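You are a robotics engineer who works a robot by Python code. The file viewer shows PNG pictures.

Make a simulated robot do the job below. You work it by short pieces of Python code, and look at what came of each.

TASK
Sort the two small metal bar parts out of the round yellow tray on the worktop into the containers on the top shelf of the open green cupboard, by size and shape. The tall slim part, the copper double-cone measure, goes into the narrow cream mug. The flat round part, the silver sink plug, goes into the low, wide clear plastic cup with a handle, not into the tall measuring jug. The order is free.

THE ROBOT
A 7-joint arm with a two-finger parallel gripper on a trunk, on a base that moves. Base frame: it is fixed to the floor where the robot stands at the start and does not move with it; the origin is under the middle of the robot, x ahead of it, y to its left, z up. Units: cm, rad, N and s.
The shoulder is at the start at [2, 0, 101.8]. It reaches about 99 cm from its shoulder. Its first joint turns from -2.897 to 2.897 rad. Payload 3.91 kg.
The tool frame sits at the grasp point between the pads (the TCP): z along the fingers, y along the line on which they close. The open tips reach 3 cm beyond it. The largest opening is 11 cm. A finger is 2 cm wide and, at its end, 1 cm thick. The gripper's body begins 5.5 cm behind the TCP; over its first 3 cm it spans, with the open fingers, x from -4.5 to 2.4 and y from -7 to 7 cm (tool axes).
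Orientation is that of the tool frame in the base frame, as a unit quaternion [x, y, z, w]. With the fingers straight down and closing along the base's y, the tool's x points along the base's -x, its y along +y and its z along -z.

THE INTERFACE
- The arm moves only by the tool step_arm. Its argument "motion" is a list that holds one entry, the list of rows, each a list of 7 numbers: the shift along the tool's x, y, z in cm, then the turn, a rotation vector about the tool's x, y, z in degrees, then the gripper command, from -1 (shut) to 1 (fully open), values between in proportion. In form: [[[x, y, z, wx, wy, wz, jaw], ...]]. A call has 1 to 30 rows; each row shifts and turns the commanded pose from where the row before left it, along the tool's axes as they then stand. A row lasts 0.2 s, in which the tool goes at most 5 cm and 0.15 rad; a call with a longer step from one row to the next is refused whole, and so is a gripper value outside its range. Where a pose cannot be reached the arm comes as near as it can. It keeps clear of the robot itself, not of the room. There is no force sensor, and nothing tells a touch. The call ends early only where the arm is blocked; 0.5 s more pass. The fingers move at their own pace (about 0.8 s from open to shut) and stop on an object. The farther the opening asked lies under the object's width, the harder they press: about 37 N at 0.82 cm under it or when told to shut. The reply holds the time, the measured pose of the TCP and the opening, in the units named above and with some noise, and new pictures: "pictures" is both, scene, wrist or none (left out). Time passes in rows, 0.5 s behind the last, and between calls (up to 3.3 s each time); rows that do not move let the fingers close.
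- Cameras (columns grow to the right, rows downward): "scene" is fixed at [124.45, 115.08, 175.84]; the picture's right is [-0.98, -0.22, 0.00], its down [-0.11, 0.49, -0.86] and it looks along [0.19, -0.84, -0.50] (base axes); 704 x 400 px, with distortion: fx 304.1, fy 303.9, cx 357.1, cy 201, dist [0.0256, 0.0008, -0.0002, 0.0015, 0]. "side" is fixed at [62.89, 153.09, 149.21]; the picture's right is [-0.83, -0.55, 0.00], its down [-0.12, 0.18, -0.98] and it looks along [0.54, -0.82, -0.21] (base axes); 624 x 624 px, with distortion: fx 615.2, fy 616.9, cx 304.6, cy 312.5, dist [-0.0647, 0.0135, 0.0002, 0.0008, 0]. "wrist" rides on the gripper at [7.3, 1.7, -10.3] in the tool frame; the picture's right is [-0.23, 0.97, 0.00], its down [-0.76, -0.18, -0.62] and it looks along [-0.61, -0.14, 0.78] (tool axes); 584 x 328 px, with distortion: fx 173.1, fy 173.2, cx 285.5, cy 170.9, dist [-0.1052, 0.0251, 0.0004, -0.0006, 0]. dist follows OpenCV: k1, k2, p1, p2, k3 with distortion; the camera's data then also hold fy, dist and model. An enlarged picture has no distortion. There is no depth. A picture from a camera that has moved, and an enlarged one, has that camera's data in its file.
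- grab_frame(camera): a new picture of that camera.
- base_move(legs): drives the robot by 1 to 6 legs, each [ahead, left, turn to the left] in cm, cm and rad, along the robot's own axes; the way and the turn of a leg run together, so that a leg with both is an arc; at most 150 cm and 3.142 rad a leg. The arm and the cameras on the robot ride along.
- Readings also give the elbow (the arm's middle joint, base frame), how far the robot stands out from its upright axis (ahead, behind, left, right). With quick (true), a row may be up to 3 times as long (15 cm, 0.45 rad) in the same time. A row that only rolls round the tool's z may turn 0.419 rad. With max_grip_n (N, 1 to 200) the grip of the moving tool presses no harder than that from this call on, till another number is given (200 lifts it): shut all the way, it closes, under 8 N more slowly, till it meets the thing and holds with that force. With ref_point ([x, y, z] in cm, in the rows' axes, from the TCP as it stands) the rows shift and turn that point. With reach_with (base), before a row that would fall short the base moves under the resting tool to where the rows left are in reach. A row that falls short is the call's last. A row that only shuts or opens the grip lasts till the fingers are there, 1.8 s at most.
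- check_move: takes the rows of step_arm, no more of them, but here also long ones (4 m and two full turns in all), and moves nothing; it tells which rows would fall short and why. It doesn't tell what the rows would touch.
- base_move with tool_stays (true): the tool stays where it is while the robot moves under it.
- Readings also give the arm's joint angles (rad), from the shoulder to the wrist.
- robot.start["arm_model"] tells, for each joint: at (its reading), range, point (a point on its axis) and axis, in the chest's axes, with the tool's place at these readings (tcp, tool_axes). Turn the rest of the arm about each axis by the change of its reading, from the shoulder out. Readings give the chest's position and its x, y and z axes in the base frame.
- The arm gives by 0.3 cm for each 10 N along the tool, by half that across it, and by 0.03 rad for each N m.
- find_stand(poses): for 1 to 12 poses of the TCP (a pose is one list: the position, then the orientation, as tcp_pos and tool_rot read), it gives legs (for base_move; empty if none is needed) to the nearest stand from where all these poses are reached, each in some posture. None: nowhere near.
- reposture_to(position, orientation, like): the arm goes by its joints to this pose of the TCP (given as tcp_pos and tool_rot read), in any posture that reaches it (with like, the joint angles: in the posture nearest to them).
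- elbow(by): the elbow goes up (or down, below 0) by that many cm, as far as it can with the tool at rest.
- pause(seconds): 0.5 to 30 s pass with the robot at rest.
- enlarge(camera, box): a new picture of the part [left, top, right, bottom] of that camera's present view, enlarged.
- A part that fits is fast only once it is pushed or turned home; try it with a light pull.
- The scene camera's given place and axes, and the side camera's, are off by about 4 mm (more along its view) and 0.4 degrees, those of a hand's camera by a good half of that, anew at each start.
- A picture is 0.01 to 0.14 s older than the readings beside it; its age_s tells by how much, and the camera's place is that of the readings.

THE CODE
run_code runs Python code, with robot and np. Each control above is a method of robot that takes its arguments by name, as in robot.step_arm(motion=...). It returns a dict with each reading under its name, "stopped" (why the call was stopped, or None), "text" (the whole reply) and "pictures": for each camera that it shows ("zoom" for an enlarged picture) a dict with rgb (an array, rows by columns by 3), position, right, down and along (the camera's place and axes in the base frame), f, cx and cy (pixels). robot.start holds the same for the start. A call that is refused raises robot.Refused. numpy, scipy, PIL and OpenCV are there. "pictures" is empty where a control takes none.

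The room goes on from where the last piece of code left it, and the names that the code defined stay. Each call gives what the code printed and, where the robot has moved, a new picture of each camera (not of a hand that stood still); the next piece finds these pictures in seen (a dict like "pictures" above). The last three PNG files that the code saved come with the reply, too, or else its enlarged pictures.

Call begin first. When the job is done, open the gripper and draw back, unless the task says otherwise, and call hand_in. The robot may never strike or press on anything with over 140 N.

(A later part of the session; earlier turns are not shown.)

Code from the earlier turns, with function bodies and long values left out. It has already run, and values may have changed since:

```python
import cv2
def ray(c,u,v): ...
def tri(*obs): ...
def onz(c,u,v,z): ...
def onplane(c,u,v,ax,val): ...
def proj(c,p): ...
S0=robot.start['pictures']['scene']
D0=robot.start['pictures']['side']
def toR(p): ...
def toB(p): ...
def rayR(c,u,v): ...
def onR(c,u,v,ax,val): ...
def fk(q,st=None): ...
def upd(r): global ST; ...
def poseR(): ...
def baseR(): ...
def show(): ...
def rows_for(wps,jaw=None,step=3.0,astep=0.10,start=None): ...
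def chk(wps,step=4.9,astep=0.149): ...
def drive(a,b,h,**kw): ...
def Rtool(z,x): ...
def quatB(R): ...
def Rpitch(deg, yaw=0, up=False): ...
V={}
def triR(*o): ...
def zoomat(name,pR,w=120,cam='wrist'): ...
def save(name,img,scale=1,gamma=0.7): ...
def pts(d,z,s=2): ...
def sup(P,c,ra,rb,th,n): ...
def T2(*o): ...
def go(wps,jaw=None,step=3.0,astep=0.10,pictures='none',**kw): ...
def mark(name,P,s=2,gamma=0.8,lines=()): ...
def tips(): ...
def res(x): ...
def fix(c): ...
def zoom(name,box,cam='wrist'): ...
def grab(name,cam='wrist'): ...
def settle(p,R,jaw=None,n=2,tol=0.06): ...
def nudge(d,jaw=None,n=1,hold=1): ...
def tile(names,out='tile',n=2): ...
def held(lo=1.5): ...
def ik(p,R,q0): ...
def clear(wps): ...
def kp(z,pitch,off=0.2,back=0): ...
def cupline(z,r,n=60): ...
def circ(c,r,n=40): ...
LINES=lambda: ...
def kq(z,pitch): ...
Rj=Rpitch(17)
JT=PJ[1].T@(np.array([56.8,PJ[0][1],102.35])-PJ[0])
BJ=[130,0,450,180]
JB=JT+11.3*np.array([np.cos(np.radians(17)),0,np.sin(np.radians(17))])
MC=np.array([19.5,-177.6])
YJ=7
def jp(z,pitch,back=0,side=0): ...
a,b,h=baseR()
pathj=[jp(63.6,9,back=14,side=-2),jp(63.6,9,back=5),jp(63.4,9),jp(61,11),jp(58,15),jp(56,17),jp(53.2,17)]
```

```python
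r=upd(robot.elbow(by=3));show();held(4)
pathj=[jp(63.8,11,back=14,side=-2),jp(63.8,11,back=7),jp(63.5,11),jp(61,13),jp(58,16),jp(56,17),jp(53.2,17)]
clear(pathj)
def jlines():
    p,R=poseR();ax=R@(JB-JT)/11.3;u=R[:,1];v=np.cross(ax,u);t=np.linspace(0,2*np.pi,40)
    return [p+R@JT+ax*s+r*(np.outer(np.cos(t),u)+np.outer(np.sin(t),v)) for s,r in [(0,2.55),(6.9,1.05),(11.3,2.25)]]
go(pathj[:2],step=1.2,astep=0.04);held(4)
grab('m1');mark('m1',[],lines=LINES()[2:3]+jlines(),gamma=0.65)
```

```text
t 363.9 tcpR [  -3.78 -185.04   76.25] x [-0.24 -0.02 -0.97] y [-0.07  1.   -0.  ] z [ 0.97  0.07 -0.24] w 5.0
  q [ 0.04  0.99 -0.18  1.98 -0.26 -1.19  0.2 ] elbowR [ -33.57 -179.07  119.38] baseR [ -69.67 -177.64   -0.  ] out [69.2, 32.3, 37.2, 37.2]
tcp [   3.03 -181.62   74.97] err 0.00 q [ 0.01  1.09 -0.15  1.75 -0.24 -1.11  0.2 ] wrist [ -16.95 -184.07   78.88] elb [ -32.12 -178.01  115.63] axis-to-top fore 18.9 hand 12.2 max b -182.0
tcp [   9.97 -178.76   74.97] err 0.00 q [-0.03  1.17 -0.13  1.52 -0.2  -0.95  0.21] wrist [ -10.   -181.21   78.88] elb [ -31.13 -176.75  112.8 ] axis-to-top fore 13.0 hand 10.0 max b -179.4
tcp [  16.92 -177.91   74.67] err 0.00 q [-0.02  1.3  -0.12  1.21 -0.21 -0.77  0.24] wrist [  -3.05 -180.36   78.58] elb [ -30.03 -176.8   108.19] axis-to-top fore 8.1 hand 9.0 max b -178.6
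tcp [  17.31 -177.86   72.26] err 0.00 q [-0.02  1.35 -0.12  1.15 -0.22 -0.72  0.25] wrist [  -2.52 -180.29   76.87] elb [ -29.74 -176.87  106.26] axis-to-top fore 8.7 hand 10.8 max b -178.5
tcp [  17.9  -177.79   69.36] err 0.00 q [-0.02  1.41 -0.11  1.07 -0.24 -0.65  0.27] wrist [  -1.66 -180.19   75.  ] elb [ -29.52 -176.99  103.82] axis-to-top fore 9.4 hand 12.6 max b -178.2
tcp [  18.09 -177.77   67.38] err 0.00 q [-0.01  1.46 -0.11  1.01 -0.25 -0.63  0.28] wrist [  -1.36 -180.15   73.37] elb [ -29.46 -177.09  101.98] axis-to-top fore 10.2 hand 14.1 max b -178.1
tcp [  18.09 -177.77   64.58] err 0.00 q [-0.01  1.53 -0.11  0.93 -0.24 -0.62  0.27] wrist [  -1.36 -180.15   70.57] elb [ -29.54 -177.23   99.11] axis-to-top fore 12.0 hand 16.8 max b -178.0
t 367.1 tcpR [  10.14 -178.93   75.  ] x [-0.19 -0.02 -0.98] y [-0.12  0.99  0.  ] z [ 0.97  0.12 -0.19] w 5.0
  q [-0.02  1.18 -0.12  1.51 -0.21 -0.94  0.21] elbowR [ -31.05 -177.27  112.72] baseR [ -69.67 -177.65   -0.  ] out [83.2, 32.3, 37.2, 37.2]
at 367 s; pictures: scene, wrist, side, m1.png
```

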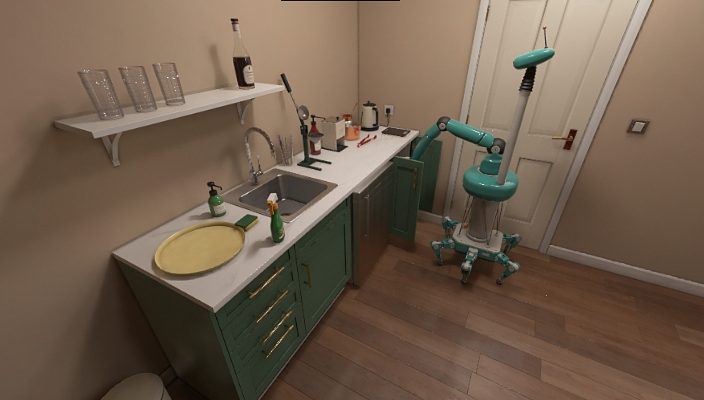

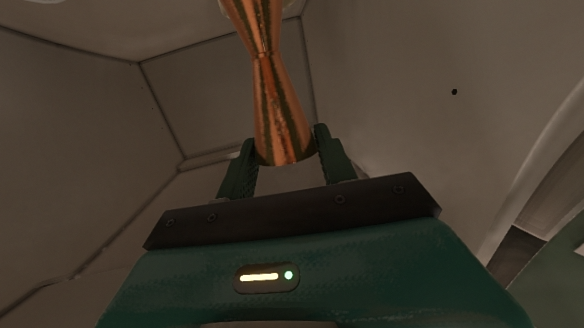

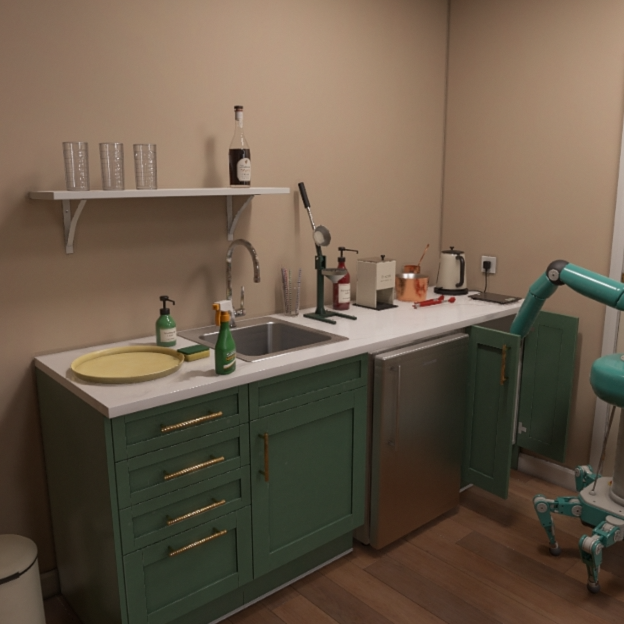

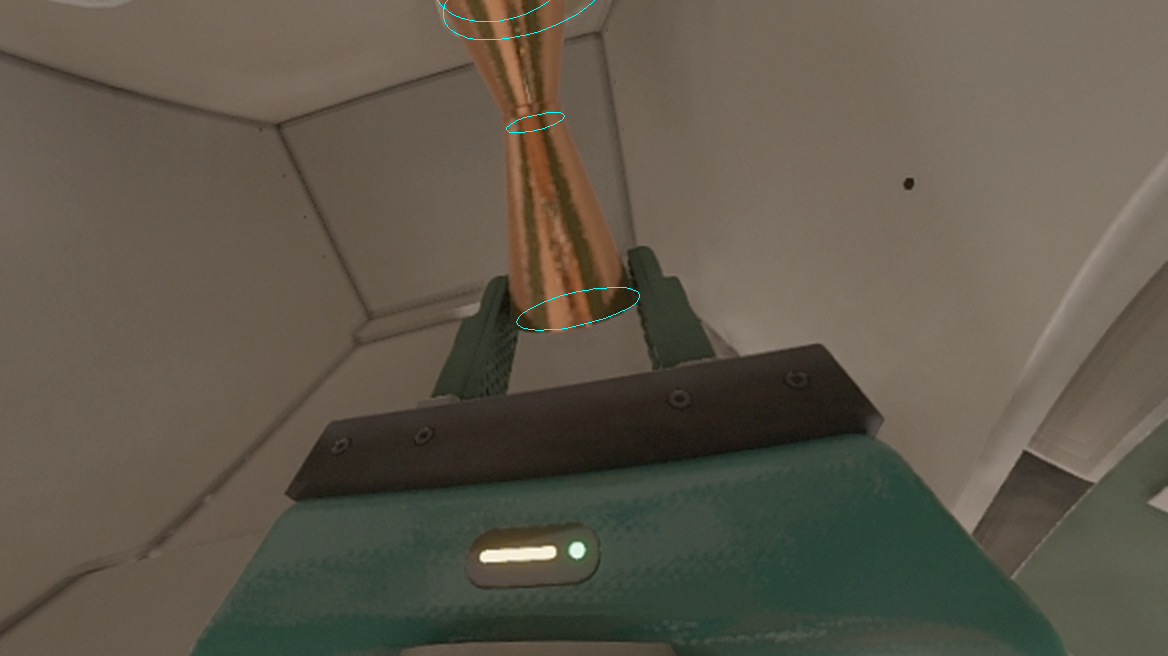

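```python
go([pathj[2]],step=0.8,astep=0.04);held(4)
settle(*pathj[2],n=1,tol=0.25)
go([jp(61.5,13)],step=0.4,astep=0.02);held(4)
grab('m2');mark('m2',[],lines=LINES()[2:3]+jlines(),gamma=0.65)
```

```text
t 369.1 tcpR [  16.72 -177.86   74.53] x [-0.19 -0.02 -0.98] y [-0.12  0.99  0.  ] z [ 0.97  0.12 -0.19] w 5.0
  q [-0.02  1.29 -0.1   1.22 -0.22 -0.77  0.24] elbowR [ -29.75 -177.52  107.94] baseR [ -69.67 -177.65   -0.  ] out [89.9, 32.3, 37.2, 37.2]
t 369.7 tcpR [  17.04 -177.85   74.7 ] x [-0.18 -0.02 -0.98] y [-0.13  0.99 -0.  ] z [ 0.98  0.12 -0.18] w 5.0
  q [-0.02  1.3  -0.11  1.21 -0.21 -0.77  0.23] elbowR [ -30.13 -177.45  108.16] baseR [ -69.66 -177.65   -0.  ] out [90.1, 32.3, 37.2, 37.2]
t 371.2 tcpR [  17.35 -177.78   72.68] x [-0.22 -0.03 -0.97] y [-0.12  0.99 -0.  ] z [ 0.97  0.11 -0.22] w 5.0
  q [-0.02  1.33 -0.1   1.16 -0.21 -0.72  0.23] elbowR [ -29.87 -177.24  106.82] baseR [ -69.66 -177.65   -0.  ] out [90.4, 32.3, 37.2, 37.2]
at 371 s; pictures: scene, wrist, side, m2.png
```

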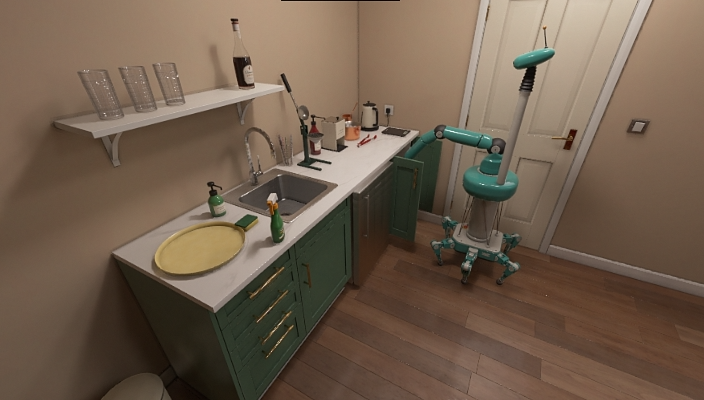

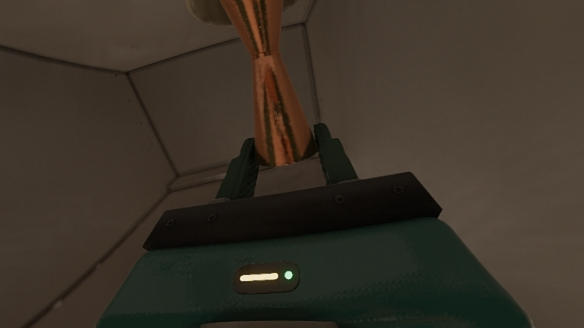

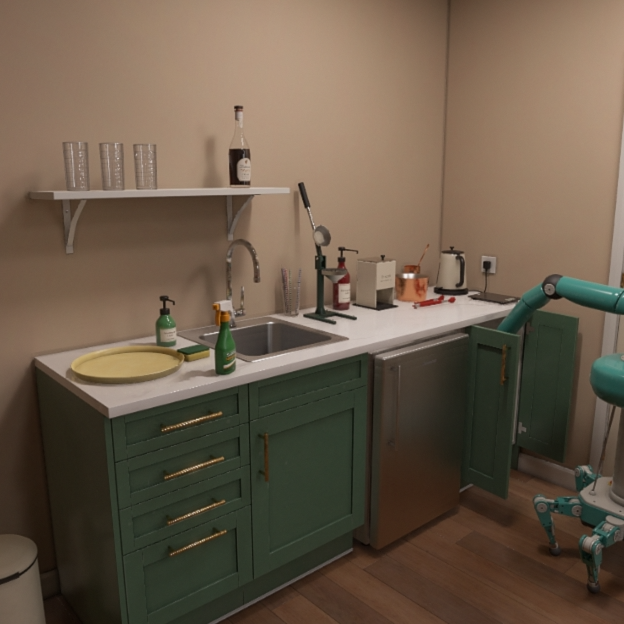

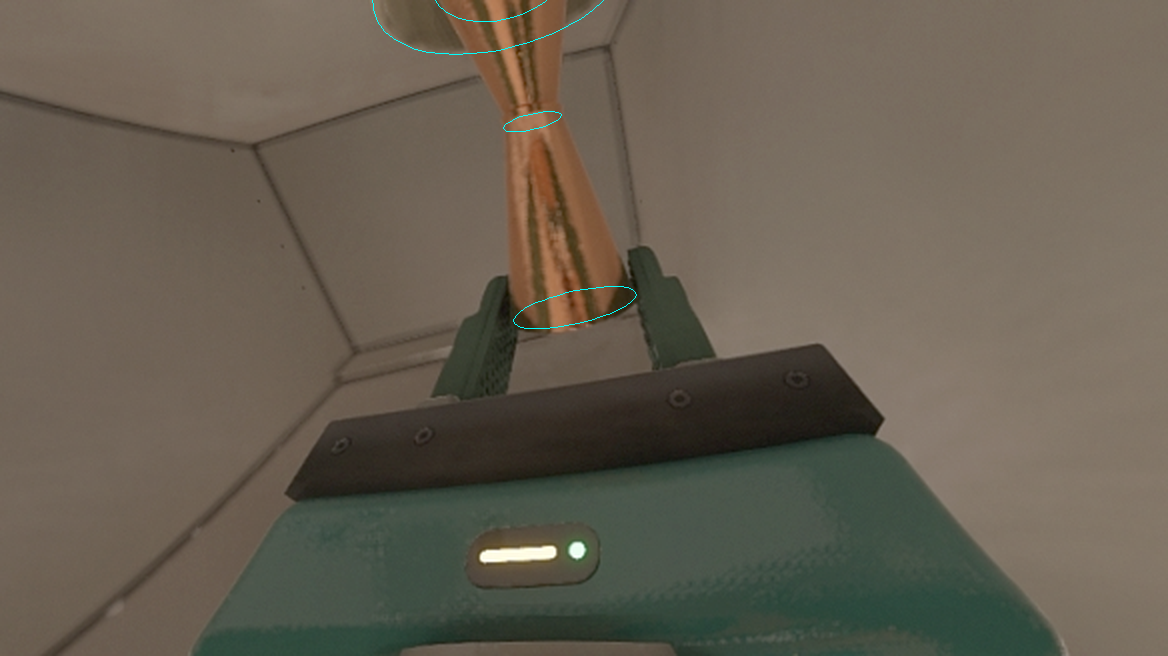

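```python
go([jp(58,16)],step=0.5,astep=0.02);held(4)
zoom('m3',[110,0,450,191])
go([jp(56,17),jp(54.6,17)],step=0.4,astep=0.02);held(4)
zoom('m4',[110,0,450,191])
for n in['m3','m4']: mark(n,[],lines=LINES()[2:3]+jlines()[:2],gamma=0.65)
```

```text
t 373.1 tcpR [  17.68 -177.83   69.53] x [-0.28 -0.03 -0.96] y [-0.12  0.99  0.  ] z [ 0.95  0.12 -0.28] w 5.0
  q [-0.01  1.4  -0.1   1.08 -0.25 -0.65  0.26] elbowR [ -29.61 -177.21  104.31] baseR [ -69.66 -177.65   -0.  ] out [90.9, 32.3, 37.2, 37.2]
t 375.6 tcpR [  18.18 -177.88   65.89] x [-0.29 -0.04 -0.96] y [-0.12  0.99 -0.  ] z [ 0.95  0.12 -0.29] w 5.0
  q [-0.    1.5  -0.09  0.96 -0.25 -0.62  0.26] elbowR [ -29.58 -177.54  100.09] baseR [ -69.66 -177.65   -0.  ] out [91.3, 32.3, 37.2, 37.2]
at 376 s; pictures: scene, wrist, side, m3.png, m4.png
```

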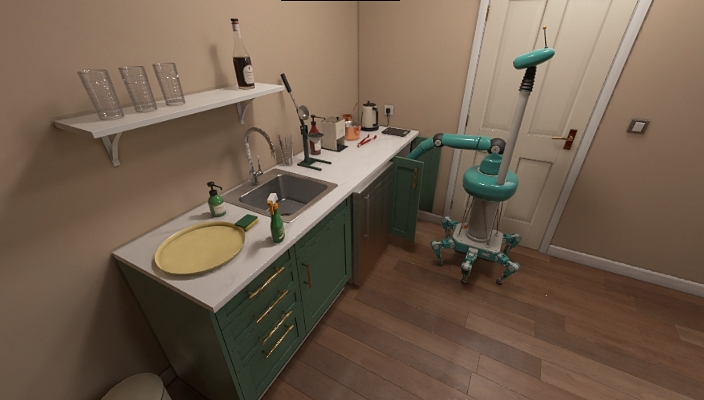

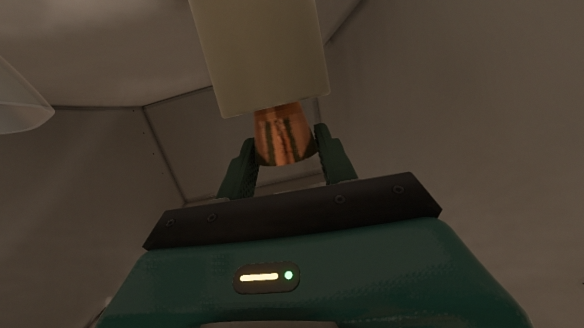

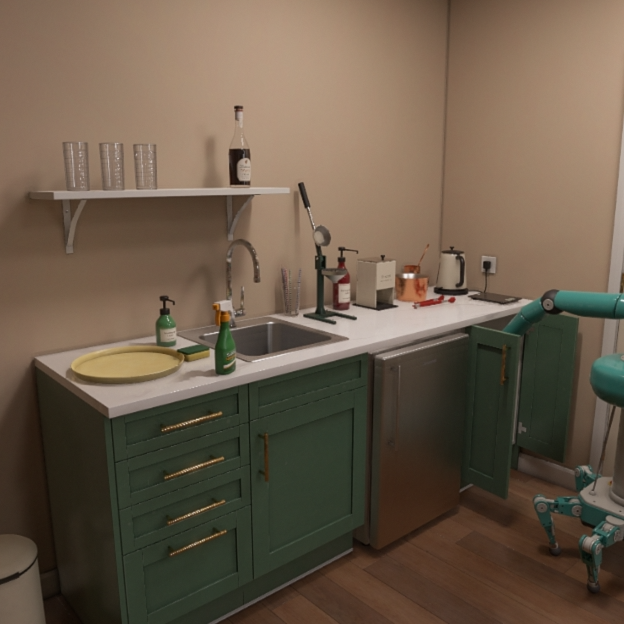

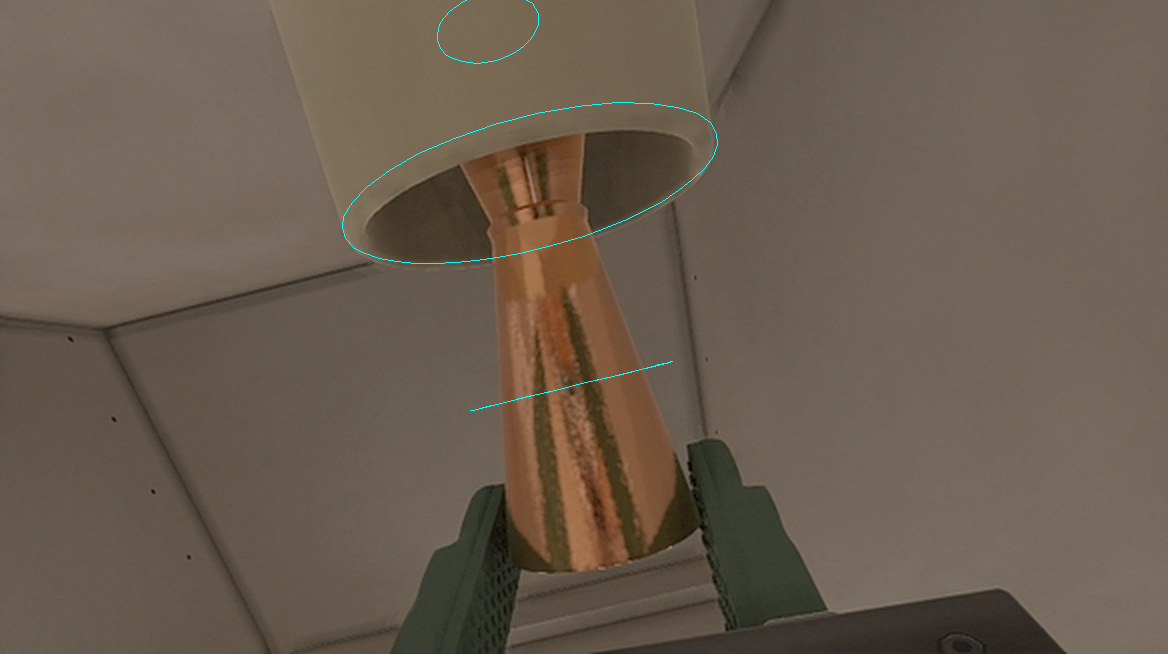

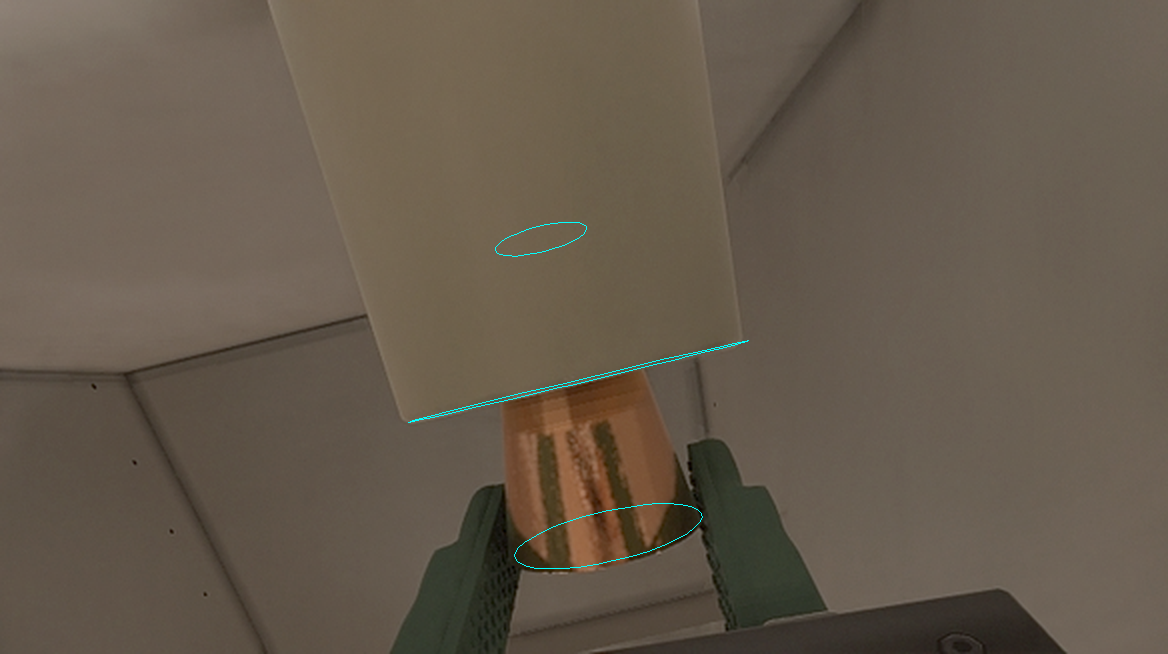

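```python
z0=poseR()[0][2];tot=0
for i in range(10):
    nudge([0,0,-0.2]);tot+=0.2
    lag=poseR()[0][2]-(z0-tot)
    if lag>0.33: print('touch, lag',lag);break
zoom('m5',[110,0,450,191]);mark('m5',[],lines=LINES()[2:3]+jlines()[:1],gamma=0.65)
```

```text
asked [ 0.   0.  -0.2] got [-0.13 -0.02 -0.04] now [  18.05 -177.89   65.85] w 5.0
asked [ 0.   0.  -0.2] got [-0.02  0.05 -0.28] now [  18.02 -177.85   65.57] w 5.0
asked [ 0.   0.  -0.2] got [ 0.06 -0.09 -0.22] now [  18.08 -177.93   65.35] w 5.0
asked [ 0.   0.  -0.2] got [ 0.01  0.04 -0.21] now [  18.09 -177.89   65.14] w 5.0
asked [ 0.   0.  -0.2] got [-0.11  0.01 -0.22] now [  17.98 -177.88   64.92] w 5.0
asked [ 0.   0.  -0.2] got [ 0.08 -0.09 -0.34] now [  18.06 -177.97   64.58] w 5.0
asked [ 0.   0.  -0.2] got [ 0.02 -0.04 -0.06] now [  18.08 -178.01   64.52] w 5.0
asked [ 0.   0.  -0.2] got [0.14 0.12 0.01] now [  18.22 -177.88   64.53] w 5.0
asked [ 0.   0.  -0.2] got [ 0.13 -0.08 -0.04] now [  18.35 -177.96   64.49] w 5.0
touch, lag 0.3999999999999915
at 380 s; pictures: scene, wrist, side, m5.png
```

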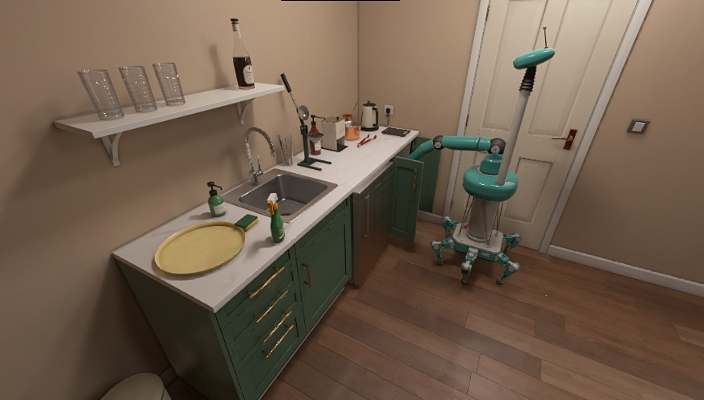

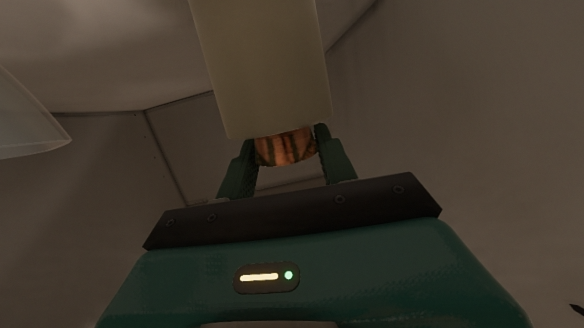

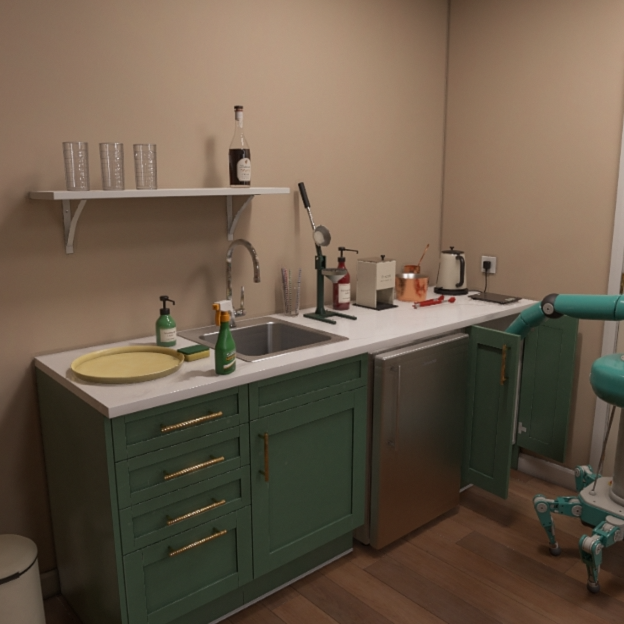

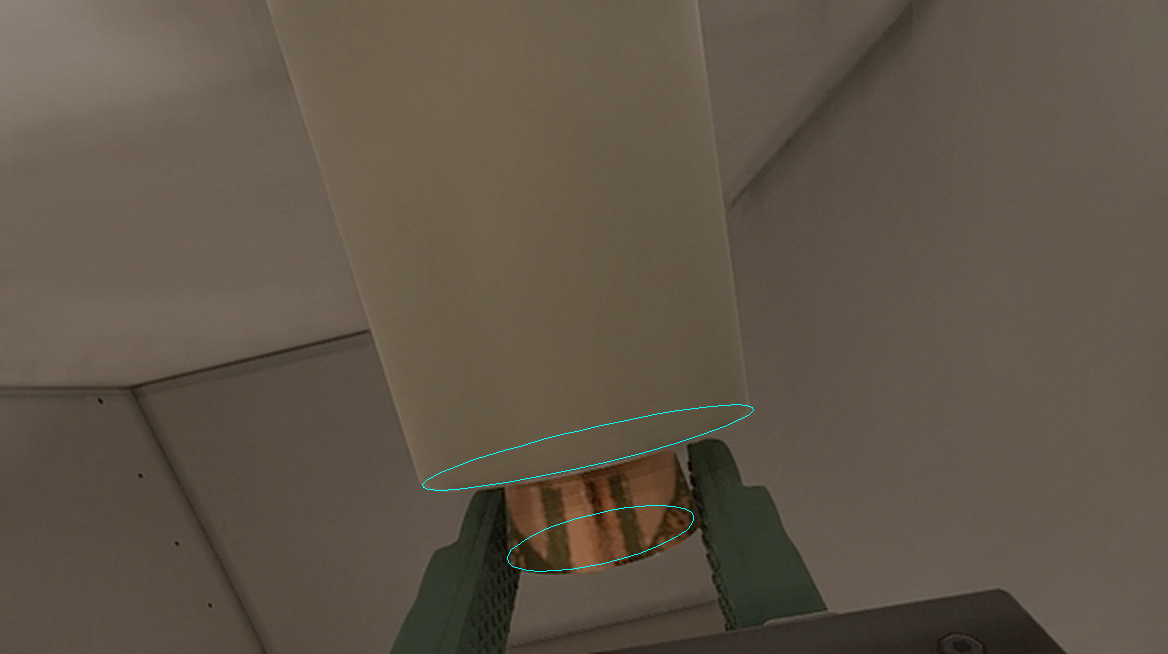

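```python
nudge([0,0,0.35])
rows=[[0,0,0,0,0,0,float(j)] for j in [-0.2,-0.12,-0.05,0.05,0.2,0.4,0.4,0.4]]
JAW=0.4
upd(robot.step_arm(motion=[rows],pictures='none'));show()
p,R=poseR()
go([(p+[0,0,4.5],R)],step=0.7)
zoom('n0',[110,0,450,191])
go([([2,-182,70],R)],step=1.5)
JAW=1.0
go([([-4,-185,73],Rpitch(50,3))],step=1.5,astep=0.06)
zoomat('n1',[15,-185,58],170)
save('n0',V['n0']['rgb'],1,0.65);mark('n1',[],lines=LINES(),gamma=0.65)
```

```text
asked [0.   0.   0.35] got [-0.04  0.33  0.03] now [  18.31 -177.63   64.52] w 5.0
t 383.2 tcpR [  18.22 -177.79   64.39] x [-0.29 -0.04 -0.96] y [-0.12  0.99 -0.  ] z [ 0.95  0.12 -0.29] w 7.71
  q [ 0.    1.54 -0.09  0.92 -0.25 -0.62  0.25] elbowR [ -29.64 -177.21   98.94] baseR [ -69.66 -177.65   -0.  ] out [91.6, 32.3, 37.2, 37.2]
t 385.1 tcpR [  18.1  -177.92   68.89] x [-0.29 -0.04 -0.96] y [-0.12  0.99 -0.  ] z [ 0.95  0.12 -0.29] w 7.71
  q [-0.    1.42 -0.09  1.04 -0.26 -0.62  0.26] elbowR [ -29.25 -177.77  103.56] baseR [ -69.66 -177.65   -0.  ] out [91.4, 32.3, 37.2, 37.2]
t 387.9 tcpR [   2.   -182.01   70.23] x [-0.29 -0.04 -0.96] y [-0.12  0.99 -0.  ] z [ 0.95  0.12 -0.29] w 7.71
  q [ 0.02  1.16 -0.14  1.72 -0.26 -1.04  0.2 ] elbowR [ -31.08 -178.47  113.29] baseR [ -69.66 -177.65   -0.  ] out [75.4, 32.3, 37.2, 37.2]
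t 390.4 tcpR [  -4.07 -184.72   72.95] x [-0.76 -0.03 -0.65] y [-0.05  1.    0.  ] z [ 0.65  0.03 -0.76] w 11.0
  q [ 0.09  0.86 -0.09  1.87 -0.55 -0.33  0.42] elbowR [ -36.25 -180.25  123.32] baseR [ -69.66 -177.65   -0.  ] out [68.6, 32.3, 37.2, 37.2]
at 390 s; pictures: scene, wrist, side, n0.png, n1.png
```

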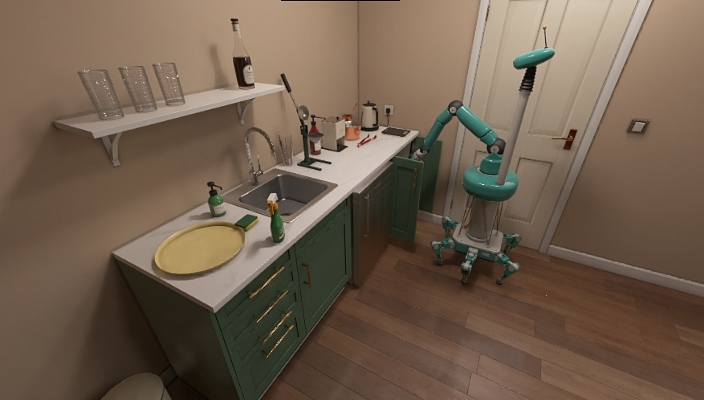

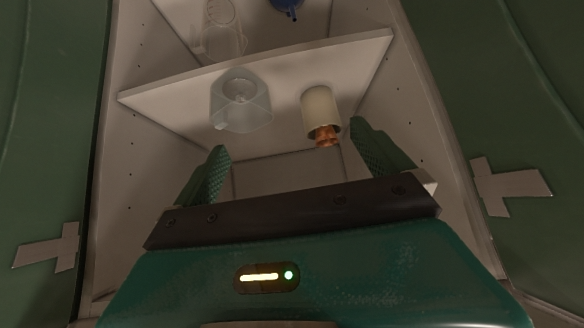

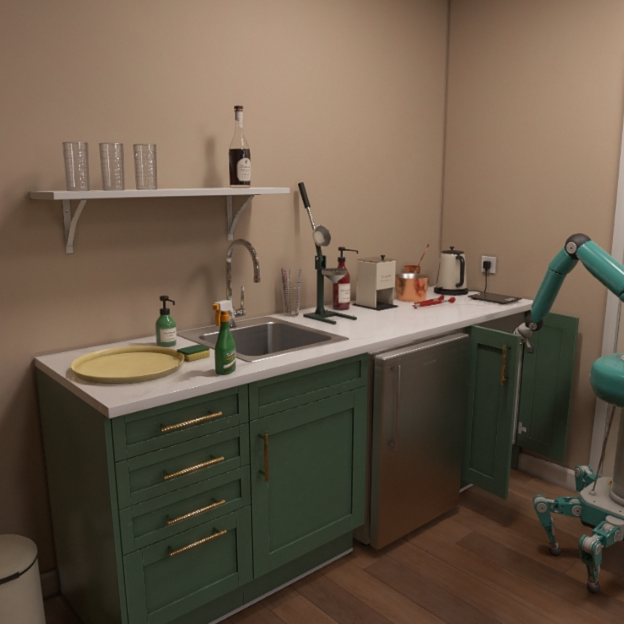

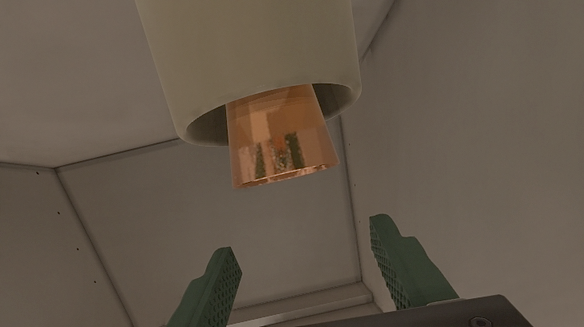

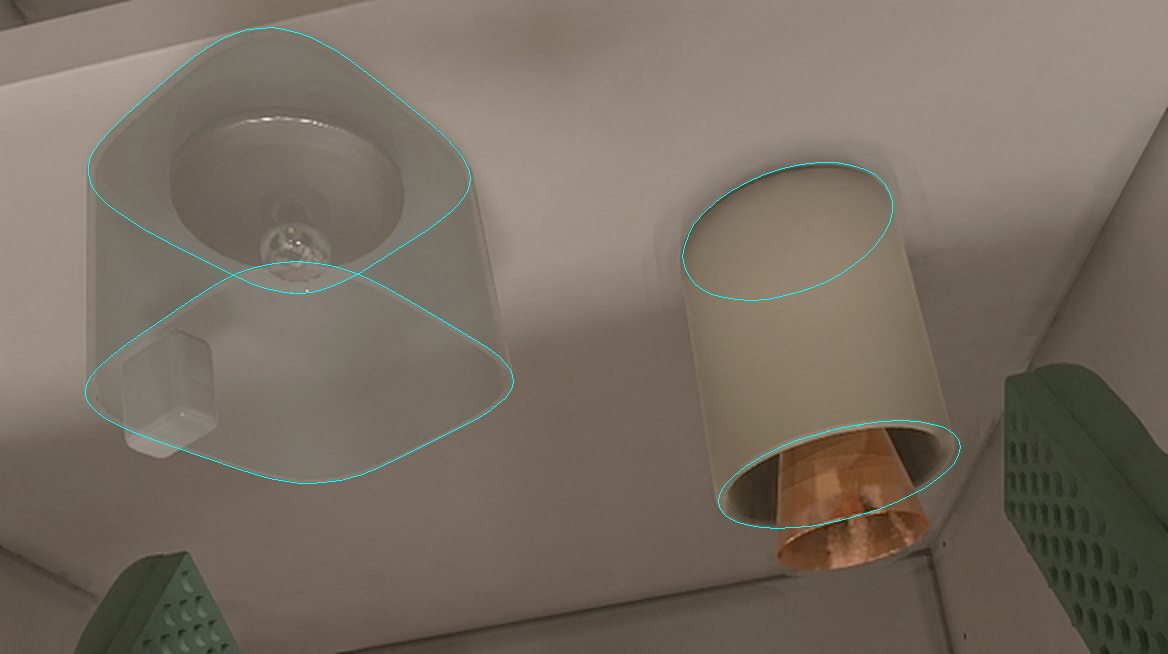

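```python
go([([-10,-187,73],Rpitch(48,0))],step=1.5)
drive(-105,-172,0.0)
upd(robot.pause(seconds=3))
zoomat('n2',[15,-187,50],130)
s=grab('end_side','side');c=grab('end_scene','scene')
d=lambda A,B:np.clip(np.abs(cv2.GaussianBlur(A,(3,3),0).astype(int)-cv2.GaussianBlur(B,(3,3),0).astype(int))*4,0,255).astype(np.uint8)
save('n2',V['n2']['rgb'][::-1,::-1],2,0.65);save('dside',d(s['rgb'],D0['rgb']),1,1);save('dscene',d(c['rgb'],S0['rgb']),1,1)
```

```text
t 391.8 tcpR [  -9.83 -187.18   72.98] x [-0.75 -0.   -0.66] y [-0.01  1.    0.  ] z [ 0.66  0.01 -0.75] w 11.0
  q [ 0.08  0.81 -0.16  2.05 -0.47 -0.48  0.36] elbowR [ -37.82 -180.41  125.44] baseR [ -69.66 -177.65   -0.  ] out [62.6, 32.3, 37.2, 37.2]
t 397.3 tcpR [ -44.71 -181.21   73.01] x [-0.74 -0.01 -0.67] y [-0.01  1.    0.  ] z [ 0.67  0.01 -0.74] w 11.0
  q [ 0.08  0.81 -0.16  2.05 -0.47 -0.49  0.36] elbowR [ -72.48 -174.67  125.12] baseR [-104.51 -171.65    0.  ] out [62.6, 32.2, 37.2, 37.3]
at 400 s; pictures: scene, wrist, side, n2.png, dside.png, dscene.png
```

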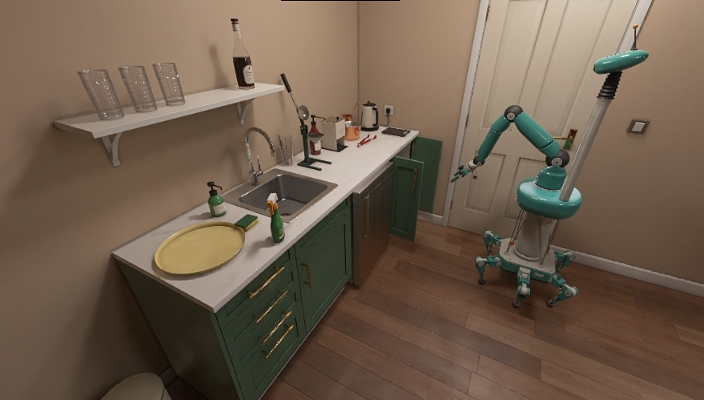

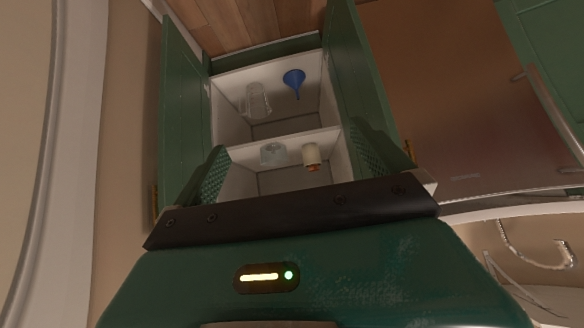

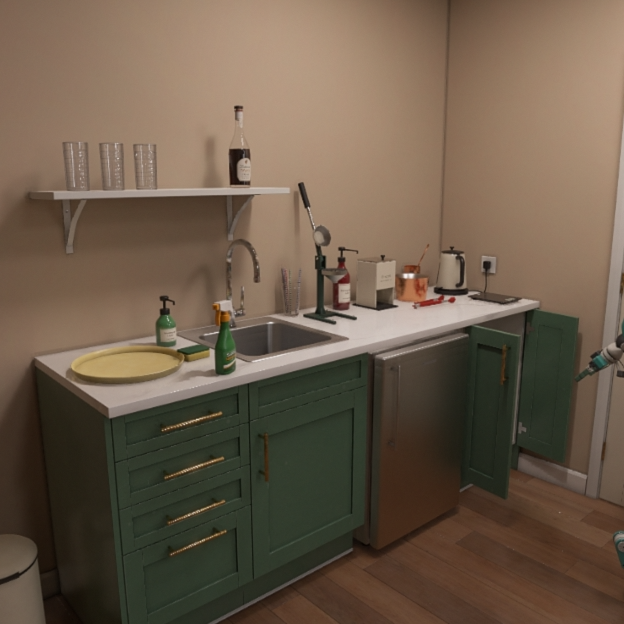

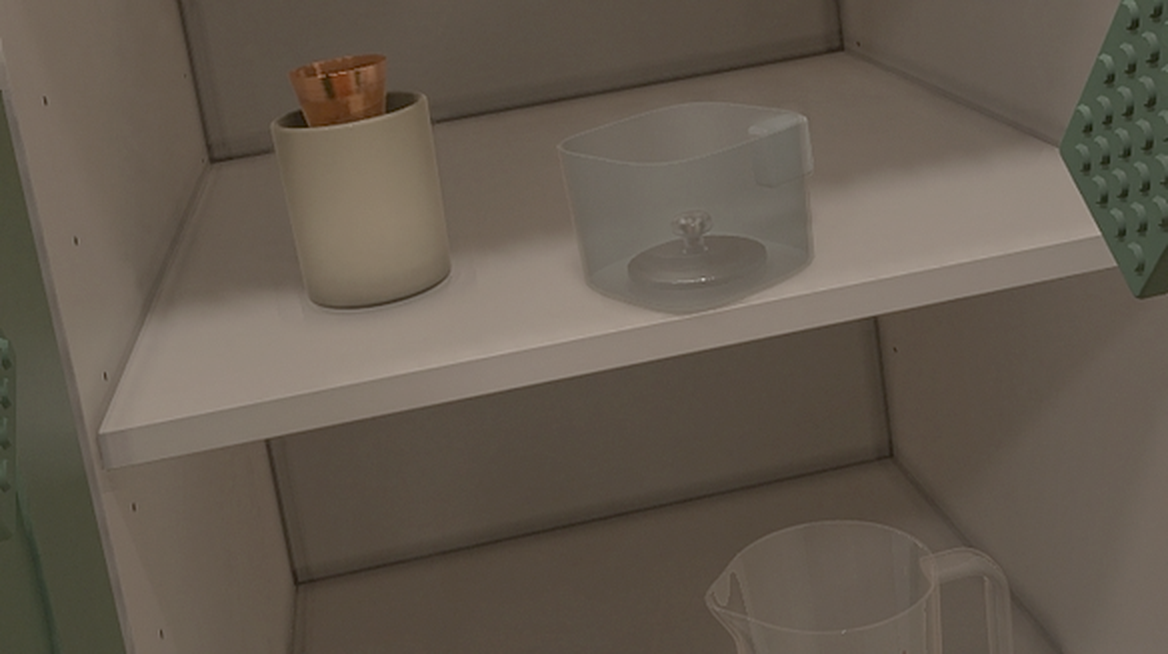

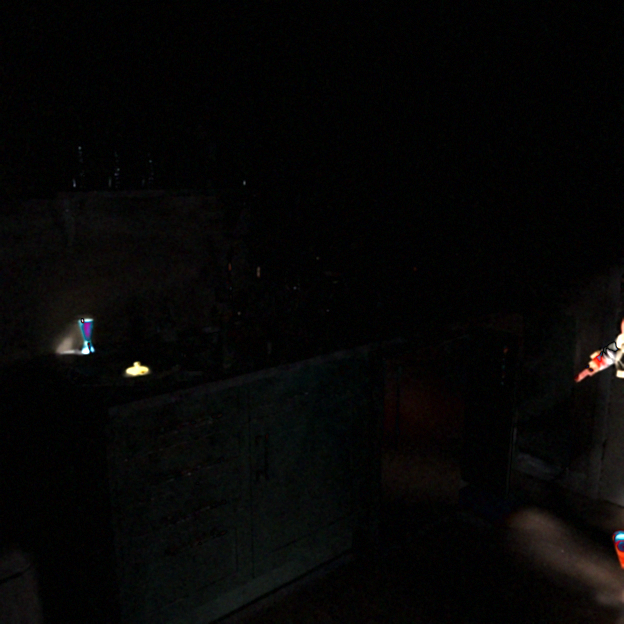

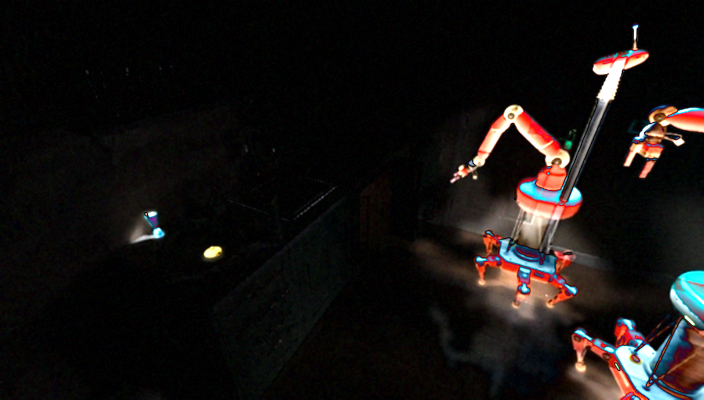

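Request:
hand_in()

```text
Handed in.
```

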